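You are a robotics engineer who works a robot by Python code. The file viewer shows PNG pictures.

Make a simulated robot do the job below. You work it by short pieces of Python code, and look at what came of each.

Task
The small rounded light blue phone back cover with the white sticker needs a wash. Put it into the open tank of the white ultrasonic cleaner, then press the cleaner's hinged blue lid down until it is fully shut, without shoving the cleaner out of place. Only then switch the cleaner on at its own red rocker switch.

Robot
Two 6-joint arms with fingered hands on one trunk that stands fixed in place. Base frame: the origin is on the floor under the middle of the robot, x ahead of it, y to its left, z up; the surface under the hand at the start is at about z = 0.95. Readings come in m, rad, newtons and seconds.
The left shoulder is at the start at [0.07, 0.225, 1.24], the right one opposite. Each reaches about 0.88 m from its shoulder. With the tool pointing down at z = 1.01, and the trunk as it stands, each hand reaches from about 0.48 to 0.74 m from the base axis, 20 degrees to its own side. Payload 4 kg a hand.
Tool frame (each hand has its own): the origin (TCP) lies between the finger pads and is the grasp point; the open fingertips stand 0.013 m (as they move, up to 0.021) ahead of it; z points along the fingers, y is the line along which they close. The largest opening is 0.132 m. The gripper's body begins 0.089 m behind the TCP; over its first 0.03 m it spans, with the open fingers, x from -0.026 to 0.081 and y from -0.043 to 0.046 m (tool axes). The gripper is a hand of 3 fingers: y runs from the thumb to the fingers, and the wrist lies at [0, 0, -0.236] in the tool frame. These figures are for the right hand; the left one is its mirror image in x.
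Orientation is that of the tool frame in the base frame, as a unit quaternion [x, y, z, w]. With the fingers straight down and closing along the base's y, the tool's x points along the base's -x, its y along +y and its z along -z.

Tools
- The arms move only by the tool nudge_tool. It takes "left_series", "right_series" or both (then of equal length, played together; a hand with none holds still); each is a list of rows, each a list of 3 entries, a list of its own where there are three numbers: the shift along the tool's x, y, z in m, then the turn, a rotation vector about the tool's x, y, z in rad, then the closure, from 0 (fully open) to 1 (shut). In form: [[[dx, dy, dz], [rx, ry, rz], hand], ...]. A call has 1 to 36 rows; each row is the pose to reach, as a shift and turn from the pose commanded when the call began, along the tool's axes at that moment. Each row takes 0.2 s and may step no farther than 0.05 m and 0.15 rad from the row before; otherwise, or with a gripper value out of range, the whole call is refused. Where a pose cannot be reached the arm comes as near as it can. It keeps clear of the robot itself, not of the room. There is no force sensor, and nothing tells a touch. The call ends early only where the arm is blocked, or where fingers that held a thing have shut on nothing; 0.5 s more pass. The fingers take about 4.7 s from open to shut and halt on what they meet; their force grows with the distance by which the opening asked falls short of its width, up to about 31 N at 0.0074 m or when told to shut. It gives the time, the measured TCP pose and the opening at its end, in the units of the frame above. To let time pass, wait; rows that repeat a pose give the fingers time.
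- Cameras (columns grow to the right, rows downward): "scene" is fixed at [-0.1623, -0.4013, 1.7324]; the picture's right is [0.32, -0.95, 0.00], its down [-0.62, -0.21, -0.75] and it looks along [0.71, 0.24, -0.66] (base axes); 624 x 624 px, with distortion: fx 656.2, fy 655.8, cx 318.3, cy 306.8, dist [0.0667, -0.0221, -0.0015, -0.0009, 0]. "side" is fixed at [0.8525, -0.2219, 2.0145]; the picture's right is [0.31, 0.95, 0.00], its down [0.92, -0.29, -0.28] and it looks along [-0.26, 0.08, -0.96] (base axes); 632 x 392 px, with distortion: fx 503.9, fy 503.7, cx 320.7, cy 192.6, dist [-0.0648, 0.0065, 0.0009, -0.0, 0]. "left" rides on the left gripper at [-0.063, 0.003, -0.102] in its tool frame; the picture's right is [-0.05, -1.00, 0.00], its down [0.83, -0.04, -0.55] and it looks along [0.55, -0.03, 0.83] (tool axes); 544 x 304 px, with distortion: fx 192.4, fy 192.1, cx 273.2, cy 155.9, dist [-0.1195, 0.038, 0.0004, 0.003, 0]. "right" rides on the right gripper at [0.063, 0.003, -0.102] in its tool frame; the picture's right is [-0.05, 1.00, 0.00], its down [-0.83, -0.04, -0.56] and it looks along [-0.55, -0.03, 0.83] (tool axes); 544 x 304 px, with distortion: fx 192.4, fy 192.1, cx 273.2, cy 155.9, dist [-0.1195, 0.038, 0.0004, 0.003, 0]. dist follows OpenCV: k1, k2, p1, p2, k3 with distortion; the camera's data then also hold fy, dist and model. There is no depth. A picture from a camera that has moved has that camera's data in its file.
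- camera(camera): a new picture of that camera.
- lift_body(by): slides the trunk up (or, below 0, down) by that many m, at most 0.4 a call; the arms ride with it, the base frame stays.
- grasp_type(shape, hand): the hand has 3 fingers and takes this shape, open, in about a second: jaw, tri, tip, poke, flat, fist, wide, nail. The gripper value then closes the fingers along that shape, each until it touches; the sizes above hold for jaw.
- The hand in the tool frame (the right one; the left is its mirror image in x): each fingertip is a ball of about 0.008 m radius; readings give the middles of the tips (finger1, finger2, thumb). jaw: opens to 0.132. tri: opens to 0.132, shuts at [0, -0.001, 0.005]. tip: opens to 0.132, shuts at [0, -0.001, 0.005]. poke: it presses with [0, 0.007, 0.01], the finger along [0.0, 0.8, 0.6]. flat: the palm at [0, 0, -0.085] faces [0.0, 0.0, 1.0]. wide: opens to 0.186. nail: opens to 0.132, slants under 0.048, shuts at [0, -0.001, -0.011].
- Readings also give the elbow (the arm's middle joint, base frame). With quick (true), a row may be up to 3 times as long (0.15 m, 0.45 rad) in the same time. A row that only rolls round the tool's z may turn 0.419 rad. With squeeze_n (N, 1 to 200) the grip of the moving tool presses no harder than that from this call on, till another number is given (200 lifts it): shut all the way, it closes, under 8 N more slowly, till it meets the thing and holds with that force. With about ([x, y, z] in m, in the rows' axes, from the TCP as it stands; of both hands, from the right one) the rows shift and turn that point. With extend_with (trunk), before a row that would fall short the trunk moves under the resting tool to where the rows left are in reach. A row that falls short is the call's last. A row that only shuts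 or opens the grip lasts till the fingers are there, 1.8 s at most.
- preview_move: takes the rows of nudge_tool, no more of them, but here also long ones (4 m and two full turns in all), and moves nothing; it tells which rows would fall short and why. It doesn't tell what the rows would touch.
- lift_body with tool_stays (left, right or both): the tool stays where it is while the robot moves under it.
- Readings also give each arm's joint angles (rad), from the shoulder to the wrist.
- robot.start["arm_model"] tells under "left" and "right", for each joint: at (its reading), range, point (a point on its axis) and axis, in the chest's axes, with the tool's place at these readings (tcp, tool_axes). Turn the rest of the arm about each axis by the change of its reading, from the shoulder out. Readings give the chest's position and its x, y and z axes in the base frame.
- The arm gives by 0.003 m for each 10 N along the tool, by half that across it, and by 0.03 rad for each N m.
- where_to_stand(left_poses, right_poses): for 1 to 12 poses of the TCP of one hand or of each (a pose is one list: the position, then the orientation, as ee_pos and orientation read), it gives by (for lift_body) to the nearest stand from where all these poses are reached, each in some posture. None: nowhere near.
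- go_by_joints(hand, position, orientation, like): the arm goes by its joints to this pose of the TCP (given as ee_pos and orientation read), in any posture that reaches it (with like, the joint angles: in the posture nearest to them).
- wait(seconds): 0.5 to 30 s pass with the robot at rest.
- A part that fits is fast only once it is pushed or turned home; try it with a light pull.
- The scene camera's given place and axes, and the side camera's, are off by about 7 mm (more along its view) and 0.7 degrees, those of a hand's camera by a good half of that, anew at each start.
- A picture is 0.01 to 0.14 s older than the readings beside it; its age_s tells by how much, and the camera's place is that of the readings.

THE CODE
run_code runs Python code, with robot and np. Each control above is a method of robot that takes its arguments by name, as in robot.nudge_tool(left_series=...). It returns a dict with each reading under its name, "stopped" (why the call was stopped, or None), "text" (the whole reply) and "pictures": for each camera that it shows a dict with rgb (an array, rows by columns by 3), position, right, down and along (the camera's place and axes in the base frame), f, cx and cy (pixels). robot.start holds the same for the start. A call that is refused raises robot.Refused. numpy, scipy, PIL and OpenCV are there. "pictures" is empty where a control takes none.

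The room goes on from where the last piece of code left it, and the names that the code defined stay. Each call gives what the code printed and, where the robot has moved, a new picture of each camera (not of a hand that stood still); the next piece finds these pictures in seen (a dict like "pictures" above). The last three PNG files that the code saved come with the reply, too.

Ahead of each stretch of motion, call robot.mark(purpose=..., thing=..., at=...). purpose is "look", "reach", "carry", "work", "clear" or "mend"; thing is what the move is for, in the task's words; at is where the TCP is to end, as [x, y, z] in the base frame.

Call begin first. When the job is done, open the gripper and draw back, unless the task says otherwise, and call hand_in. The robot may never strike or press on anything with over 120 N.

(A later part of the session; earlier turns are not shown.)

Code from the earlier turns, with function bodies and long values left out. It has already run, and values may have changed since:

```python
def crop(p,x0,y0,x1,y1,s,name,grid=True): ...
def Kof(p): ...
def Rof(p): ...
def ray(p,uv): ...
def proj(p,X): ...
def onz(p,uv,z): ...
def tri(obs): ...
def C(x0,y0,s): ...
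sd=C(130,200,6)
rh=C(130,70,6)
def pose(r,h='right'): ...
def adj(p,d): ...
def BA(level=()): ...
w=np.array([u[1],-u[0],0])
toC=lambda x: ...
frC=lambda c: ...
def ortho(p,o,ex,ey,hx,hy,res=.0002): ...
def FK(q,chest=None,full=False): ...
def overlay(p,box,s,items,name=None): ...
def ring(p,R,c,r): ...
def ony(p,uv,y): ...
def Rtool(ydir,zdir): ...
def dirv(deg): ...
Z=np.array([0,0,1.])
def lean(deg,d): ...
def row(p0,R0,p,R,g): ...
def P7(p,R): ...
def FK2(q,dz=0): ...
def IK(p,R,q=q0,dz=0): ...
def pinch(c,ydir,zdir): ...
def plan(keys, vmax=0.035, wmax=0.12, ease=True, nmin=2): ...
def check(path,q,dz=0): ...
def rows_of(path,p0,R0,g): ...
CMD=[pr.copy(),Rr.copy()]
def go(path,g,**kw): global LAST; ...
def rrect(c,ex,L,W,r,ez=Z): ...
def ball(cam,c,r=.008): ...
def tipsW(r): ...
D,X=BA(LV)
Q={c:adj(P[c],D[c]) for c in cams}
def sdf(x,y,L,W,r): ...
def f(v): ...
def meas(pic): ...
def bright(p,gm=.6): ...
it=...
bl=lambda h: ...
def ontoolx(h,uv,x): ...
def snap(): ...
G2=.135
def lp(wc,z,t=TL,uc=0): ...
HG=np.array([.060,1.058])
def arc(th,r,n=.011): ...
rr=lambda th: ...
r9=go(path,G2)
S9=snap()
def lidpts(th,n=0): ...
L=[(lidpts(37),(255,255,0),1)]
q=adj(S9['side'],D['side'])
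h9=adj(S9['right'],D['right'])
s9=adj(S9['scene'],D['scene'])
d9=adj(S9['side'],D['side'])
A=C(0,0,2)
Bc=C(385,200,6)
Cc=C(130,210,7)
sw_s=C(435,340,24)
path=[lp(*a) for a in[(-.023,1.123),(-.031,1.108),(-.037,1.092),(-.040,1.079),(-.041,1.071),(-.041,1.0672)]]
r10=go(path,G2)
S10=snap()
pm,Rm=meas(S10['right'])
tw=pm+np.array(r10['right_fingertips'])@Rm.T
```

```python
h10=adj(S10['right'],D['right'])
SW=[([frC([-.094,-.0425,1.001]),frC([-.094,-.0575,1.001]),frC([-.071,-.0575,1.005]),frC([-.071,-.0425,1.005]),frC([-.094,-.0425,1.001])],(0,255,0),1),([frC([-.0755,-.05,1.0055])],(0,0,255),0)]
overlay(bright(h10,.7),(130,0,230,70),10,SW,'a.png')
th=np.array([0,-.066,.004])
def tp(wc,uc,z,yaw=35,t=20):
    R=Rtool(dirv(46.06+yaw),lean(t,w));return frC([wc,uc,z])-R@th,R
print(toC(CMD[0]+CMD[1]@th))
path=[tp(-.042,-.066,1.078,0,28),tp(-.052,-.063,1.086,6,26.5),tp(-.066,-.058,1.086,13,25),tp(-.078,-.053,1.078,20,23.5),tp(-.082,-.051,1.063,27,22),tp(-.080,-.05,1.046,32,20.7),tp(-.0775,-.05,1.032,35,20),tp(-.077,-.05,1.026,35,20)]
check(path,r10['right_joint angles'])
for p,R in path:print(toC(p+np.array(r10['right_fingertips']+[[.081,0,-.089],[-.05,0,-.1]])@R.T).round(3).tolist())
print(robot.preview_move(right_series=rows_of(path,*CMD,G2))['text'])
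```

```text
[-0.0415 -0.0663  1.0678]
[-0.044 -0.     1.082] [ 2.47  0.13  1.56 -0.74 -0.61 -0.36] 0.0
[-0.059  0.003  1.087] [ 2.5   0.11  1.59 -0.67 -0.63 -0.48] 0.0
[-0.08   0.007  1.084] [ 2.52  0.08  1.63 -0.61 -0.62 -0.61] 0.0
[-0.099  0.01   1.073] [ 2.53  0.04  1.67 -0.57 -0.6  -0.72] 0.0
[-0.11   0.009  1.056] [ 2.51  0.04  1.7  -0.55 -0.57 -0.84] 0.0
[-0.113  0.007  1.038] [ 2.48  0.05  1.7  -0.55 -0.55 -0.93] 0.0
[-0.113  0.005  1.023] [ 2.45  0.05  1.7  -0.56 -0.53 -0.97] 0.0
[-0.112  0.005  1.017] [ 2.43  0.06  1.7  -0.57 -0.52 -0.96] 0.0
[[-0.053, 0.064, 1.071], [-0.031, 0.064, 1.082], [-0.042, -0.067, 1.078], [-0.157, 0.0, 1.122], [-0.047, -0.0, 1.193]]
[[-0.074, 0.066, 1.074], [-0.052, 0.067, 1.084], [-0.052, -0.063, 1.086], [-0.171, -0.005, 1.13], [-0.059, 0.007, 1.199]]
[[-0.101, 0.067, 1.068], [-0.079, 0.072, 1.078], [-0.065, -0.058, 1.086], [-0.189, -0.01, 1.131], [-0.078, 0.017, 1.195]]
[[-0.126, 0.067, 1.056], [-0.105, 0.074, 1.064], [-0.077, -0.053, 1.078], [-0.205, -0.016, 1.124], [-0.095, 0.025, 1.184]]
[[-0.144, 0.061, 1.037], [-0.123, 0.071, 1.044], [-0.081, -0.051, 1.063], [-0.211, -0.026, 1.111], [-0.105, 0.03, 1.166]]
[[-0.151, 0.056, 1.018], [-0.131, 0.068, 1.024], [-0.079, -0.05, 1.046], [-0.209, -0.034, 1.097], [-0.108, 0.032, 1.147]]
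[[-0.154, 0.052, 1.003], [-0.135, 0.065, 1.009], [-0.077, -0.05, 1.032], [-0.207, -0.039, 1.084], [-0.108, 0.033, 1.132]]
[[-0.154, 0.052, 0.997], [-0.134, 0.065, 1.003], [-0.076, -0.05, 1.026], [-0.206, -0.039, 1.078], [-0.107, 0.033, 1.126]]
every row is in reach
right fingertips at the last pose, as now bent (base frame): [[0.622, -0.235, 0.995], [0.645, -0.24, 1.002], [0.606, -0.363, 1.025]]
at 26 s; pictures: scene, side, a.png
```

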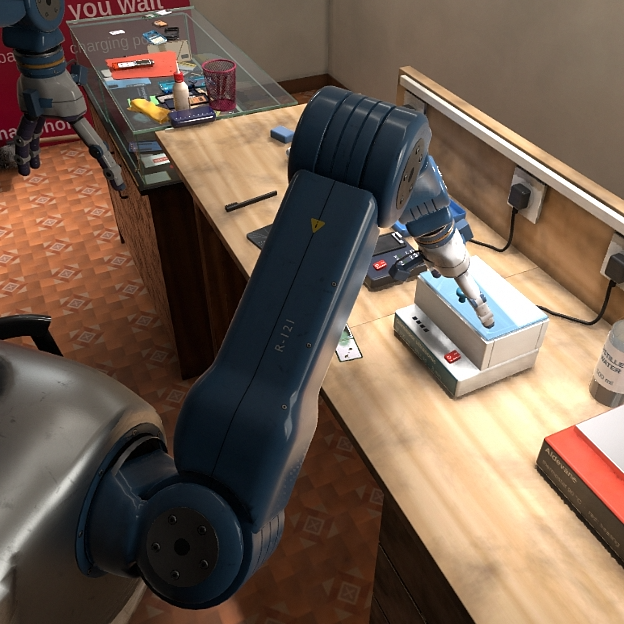

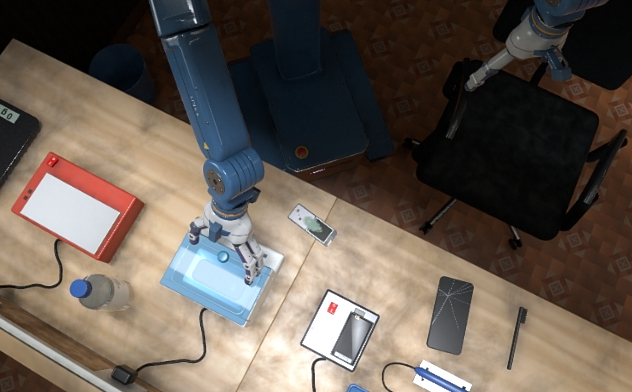

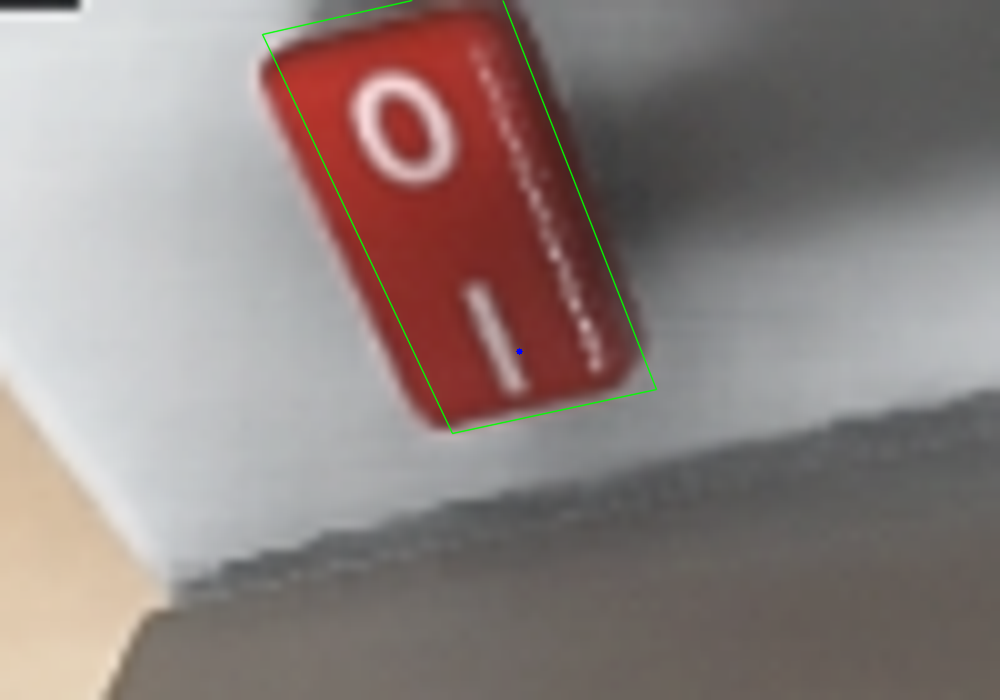

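```python
path=[tp(-.042,-.066,1.080,-5,28),tp(-.053,-.063,1.089,2,26.5),tp(-.067,-.058,1.089,9,25),tp(-.078,-.053,1.081,16.5,23.5),tp(-.082,-.051,1.065,24,22),tp(-.080,-.05,1.047,30,20.7),tp(-.0775,-.0495,1.033,34,20),tp(-.0765,-.0495,1.026,35,20)]
robot.mark(purpose='reach',thing="cleaner's red rocker switch",at=list(map(float,path[-1][0])))
r11=go(path,G2)
S11=snap();pm,Rm=meas(S11['right']);tw=pm+np.array(r11['right_fingertips'])@Rm.T;print(toC(tw))
q=adj(S11['right'],D['right']);overlay(bright(q,.7),(110,80,250,190),7,SW+bl(q),'a.png')
q=adj(S11['scene'],D['scene']);overlay(q,(385,290,505,400),8,SW+bl(q),'b.png');
```

```text
stopped None t 28.2 gap 0.1141
pos [ 0.6199 -0.2977  1.0162] err [ 0.0005  0.0004 -0.0012] rot err [-0.0033 -0.0006 -0.0006]
q [2.431, 0.052, 0.0, 1.696, -0.576, -0.517, -0.949] chest [0.0234, -0.0003, 1.2395] [0.0191, -0.0001, 0.9998]
tips [[0.0128, 0.0644, 0.0053], [-0.0115, 0.0639, 0.0061], [-0.0005, -0.0664, 0.0045]]
tips C [[-0.1533  0.0531  0.9953]
 [-0.1337  0.066   1.0016]
 [-0.0757 -0.0489  1.0248]]
[[-0.1525  0.0531  0.9957]
 [-0.1329  0.0661  1.002 ]
 [-0.0749 -0.0487  1.0253]]
at 28 s; pictures: scene, right, side, a.png, b.png
```

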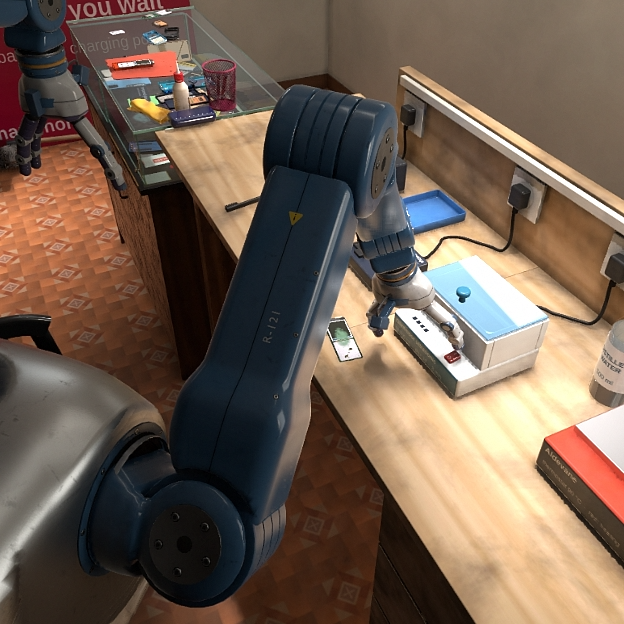

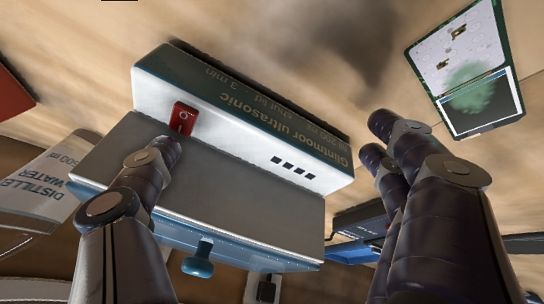

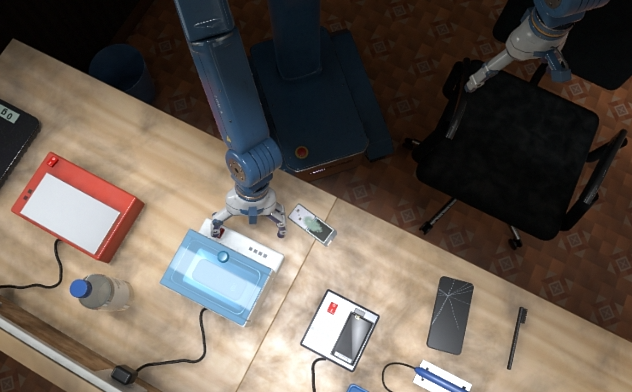

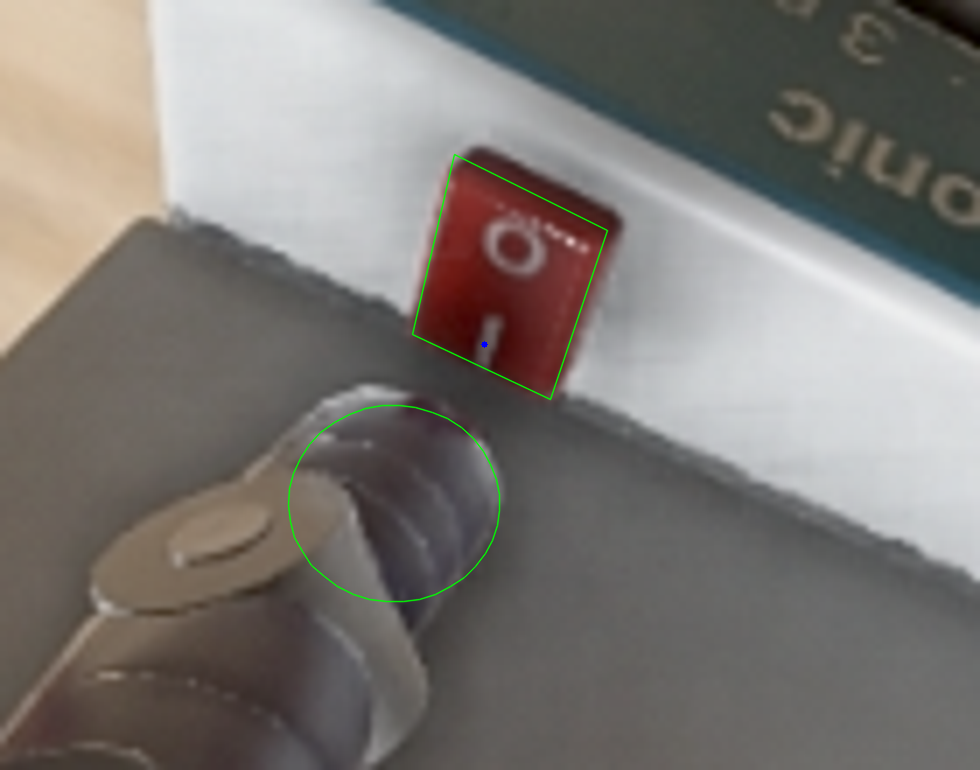

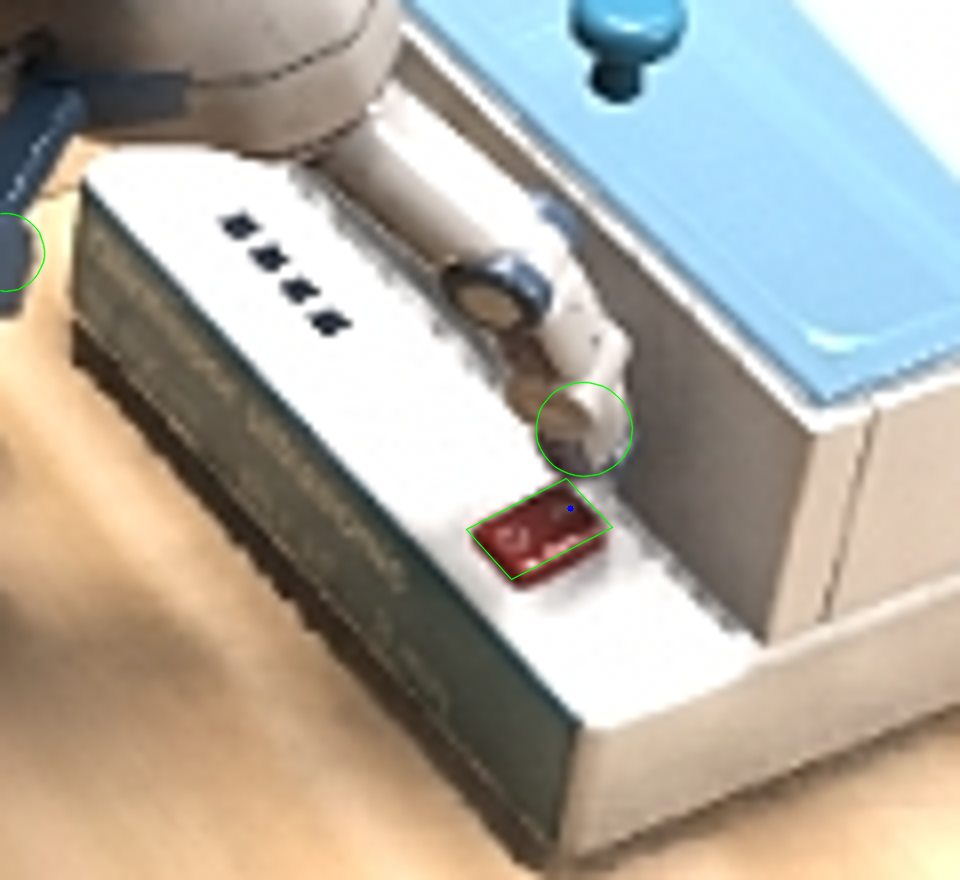

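```python
p0=CMD[0].copy();Rs=CMD[1].copy()
path=[(p0-d*Z-.0003*w,Rs) for d in(.005,.009,.012,.0145)]
robot.mark(purpose='work',thing="cleaner's red rocker switch",at=list(map(float,path[-1][0])))
r12=go(path,G2)
S12=snap();pm,Rm=meas(S12['right']);tw=pm+np.array(r12['right_fingertips'])@Rm.T;print(toC(tw))
q=adj(S12['right'],D['right']);overlay(bright(q,.7),(110,80,250,190),7,SW,'a.png')
q=adj(S12['scene'],D['scene']);overlay(q,(385,290,505,400),8,SW,'b.png');
```

```text
stopped None t 29.4 gap 0.1142
pos [ 0.6201 -0.2996  1.0025] err [ 0.0009 -0.0017 -0.0004] rot err [-0.0034  0.0021  0.0033]
q [2.402, 0.052, 0.0, 1.698, -0.604, -0.492, -0.92] chest [0.0235, -0.0001, 1.2395] [0.0192, 0.0001, 0.9998]
tips [[0.0128, 0.0644, 0.0053], [-0.0115, 0.0639, 0.0061], [0.0008, -0.067, 0.0044]]
tips C [[-0.152   0.0516  0.9815]
 [-0.1325  0.0647  0.9878]
 [-0.0748 -0.0512  1.011 ]]
[[-0.1532  0.0529  0.9809]
 [-0.1337  0.0659  0.9872]
 [-0.0761 -0.0499  1.0105]]
at 29 s; pictures: scene, right, side, a.png, b.png
```

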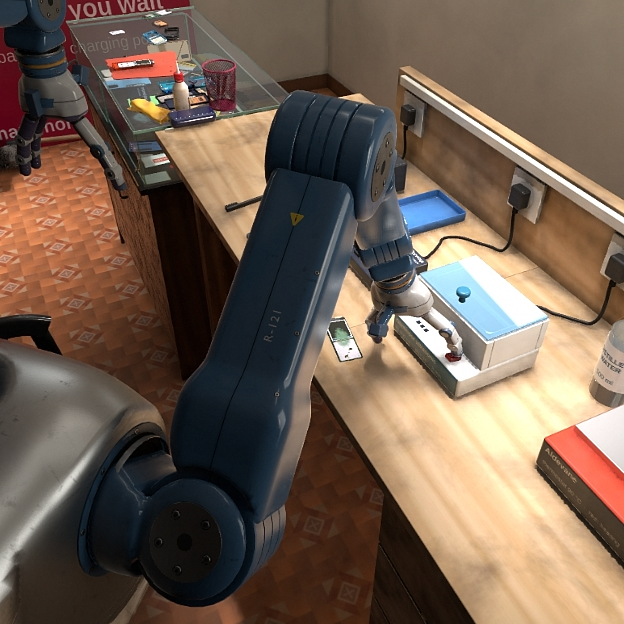

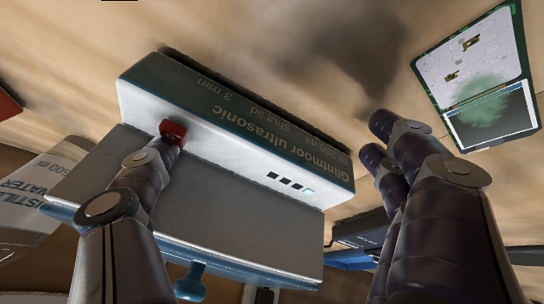

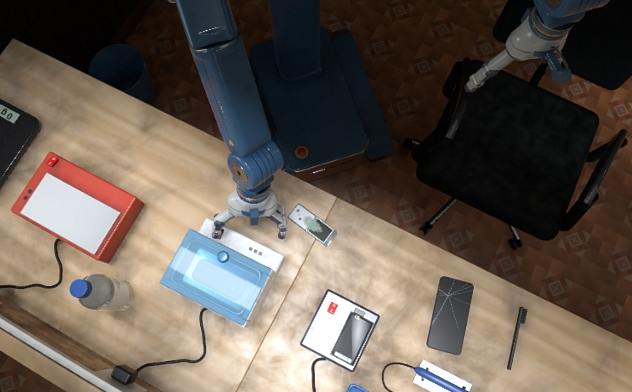

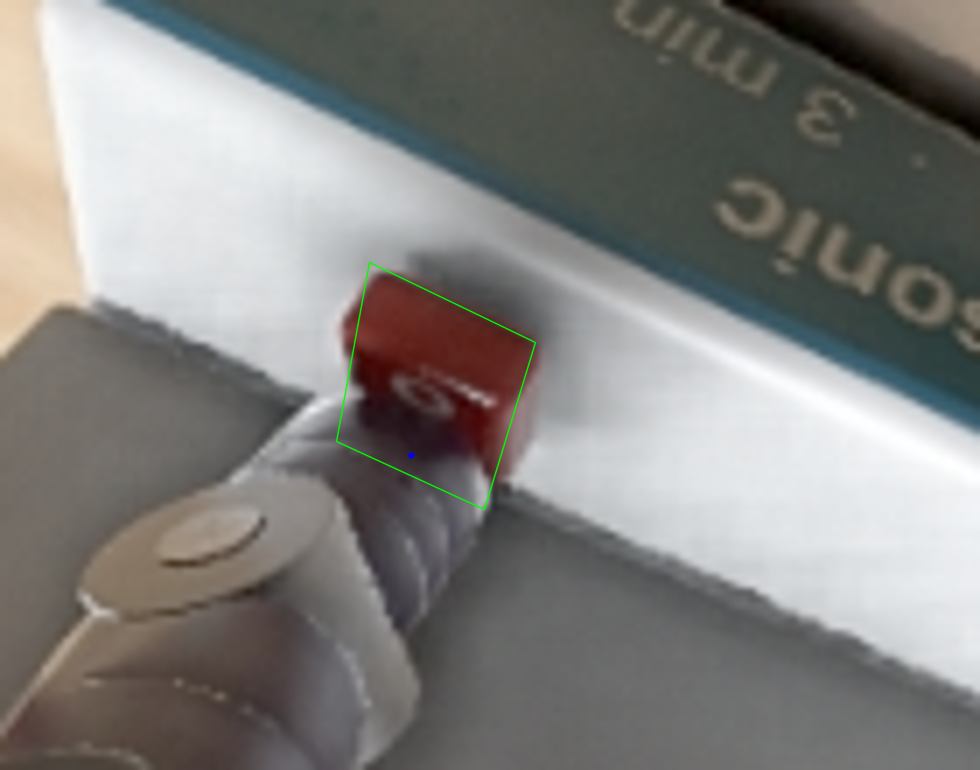

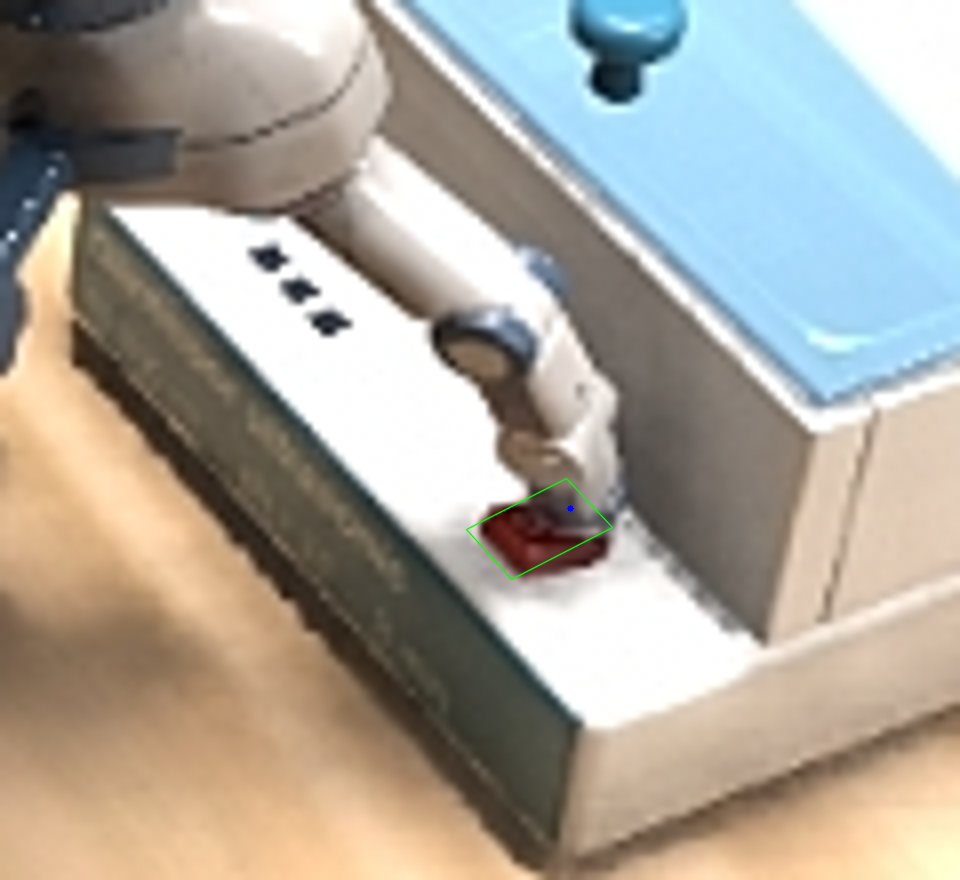

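```python
p0=CMD[0].copy()
path=[(p0+a*Z-b*w,Rs) for a,b in[(.008,0),(.024,.002),(.048,.012),(.078,.028),(.108,.044),(.134,.058),(.152,.067),(.16,.07)]]
robot.mark(purpose='clear',thing="cleaner's red rocker switch",at=list(map(float,path[-1][0])))
r13=go(path,[G2,G2,.11,.08,.05,.02,0,0])
S13=snap()
q=adj(S13['right'],D['right']);overlay(bright(q,.8),(110,80,330,260),5,[],'a.png')
q=adj(S13['scene'],D['scene']);overlay(q,(385,245,560,405),6,it[1:2],'b.png')
q=adj(S13['side'],D['side']);overlay(q,(140,205,295,335),7,it[1:2],'c.png');
```

```text
stopped None t 31.5 gap 0.1308
pos [ 0.5678 -0.2489  1.1618] err [-0.0009  0.0005 -0.0011] rot err [-0.0033 -0.0006 -0.0006]
q [2.824, -0.12, 0.0, 1.812, -0.209, -0.761, -1.196] chest [0.0235, -0.0002, 1.2395] [0.0192, 0.0, 0.9998]
tips [[0.0119, 0.0735, 0.005], [-0.0116, 0.0737, 0.005], [-0.0006, -0.0759, 0.0041]]
tips C [[-0.2288  0.0602  1.1397]
 [-0.2104  0.0732  1.1464]
 [-0.1422 -0.0578  1.1726]]
at 31 s; pictures: scene, right, side, a.png, b.png, c.png
```

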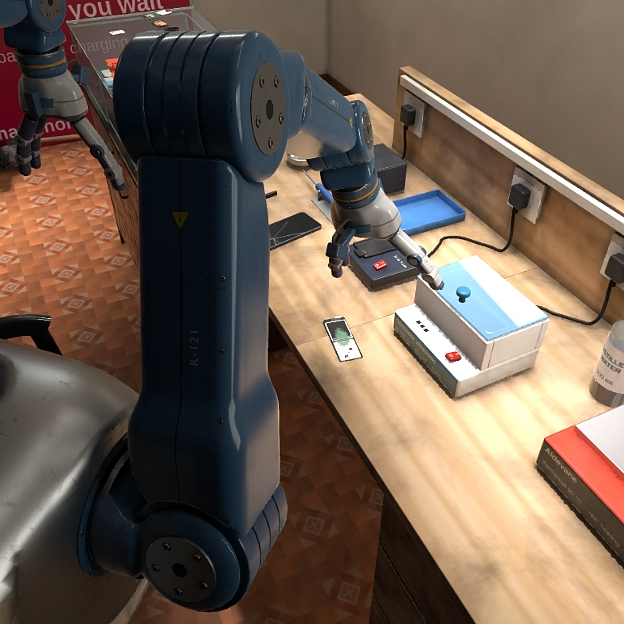

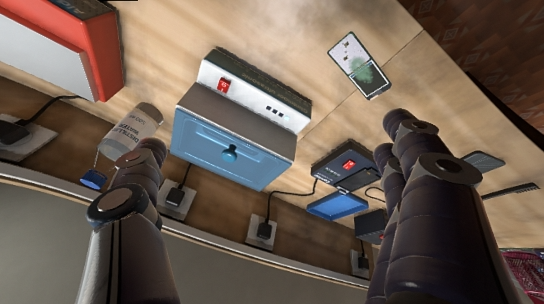

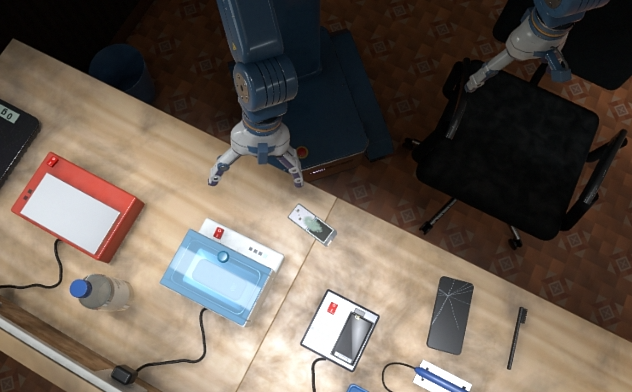

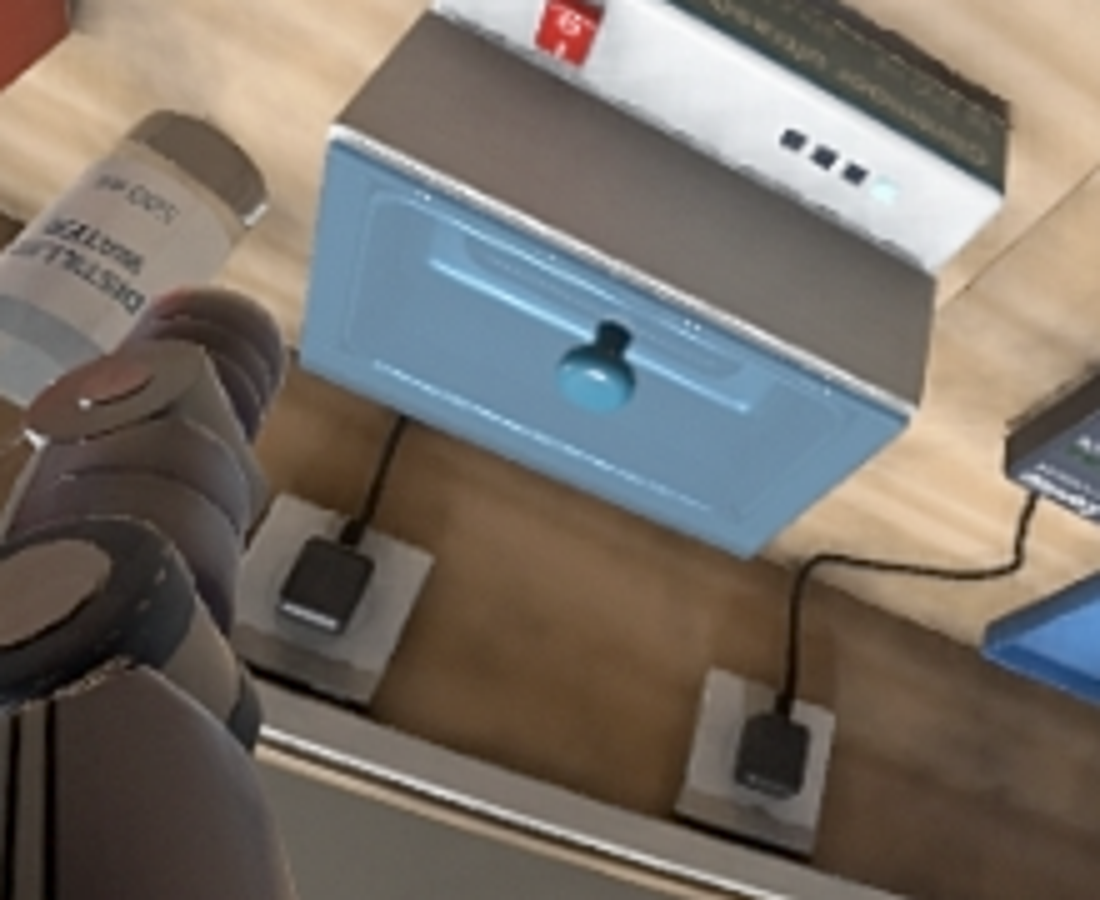

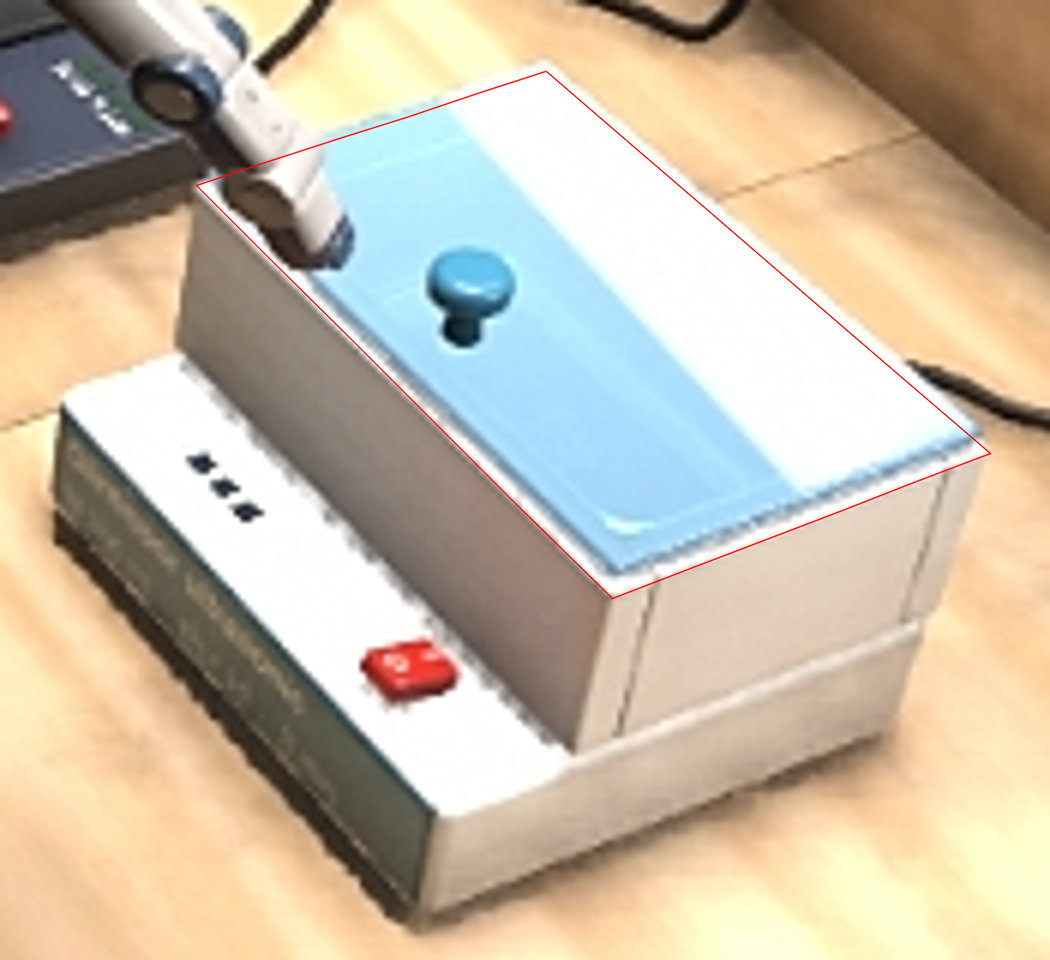

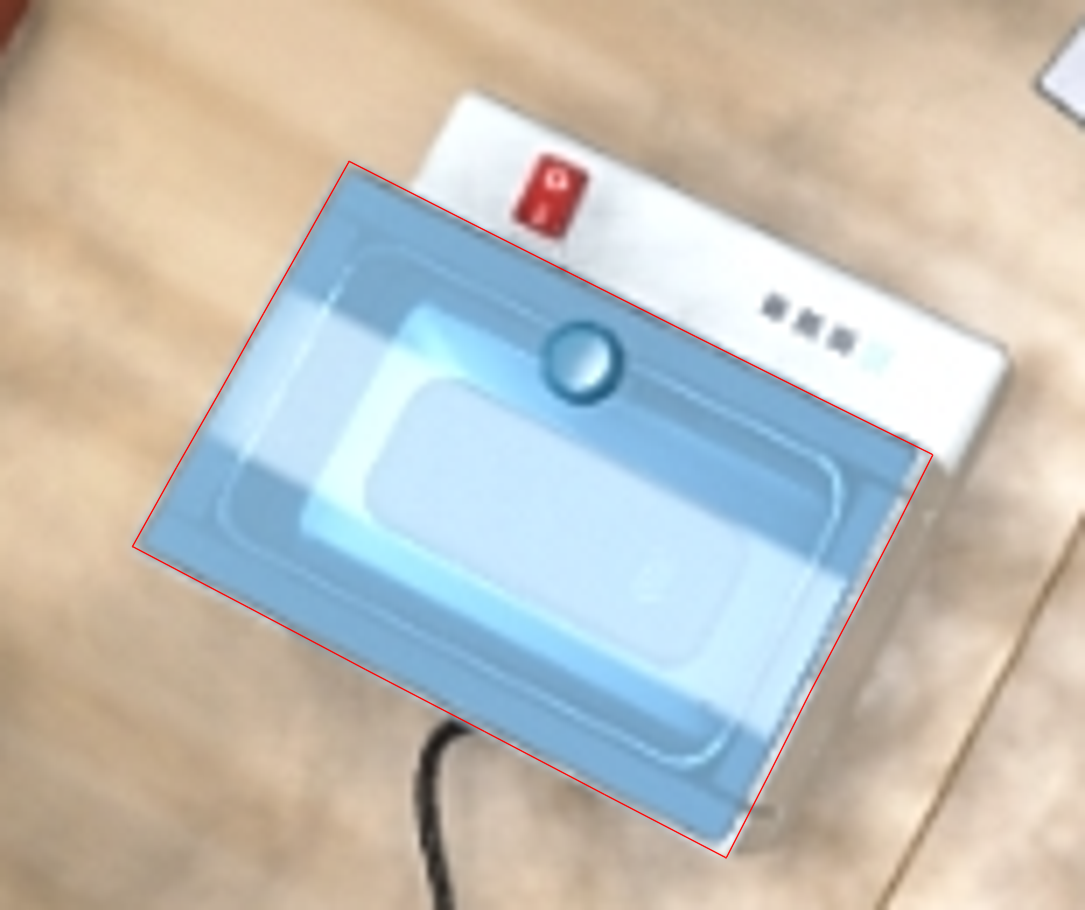

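Request:
hand_in()

```text
Handed in.
```

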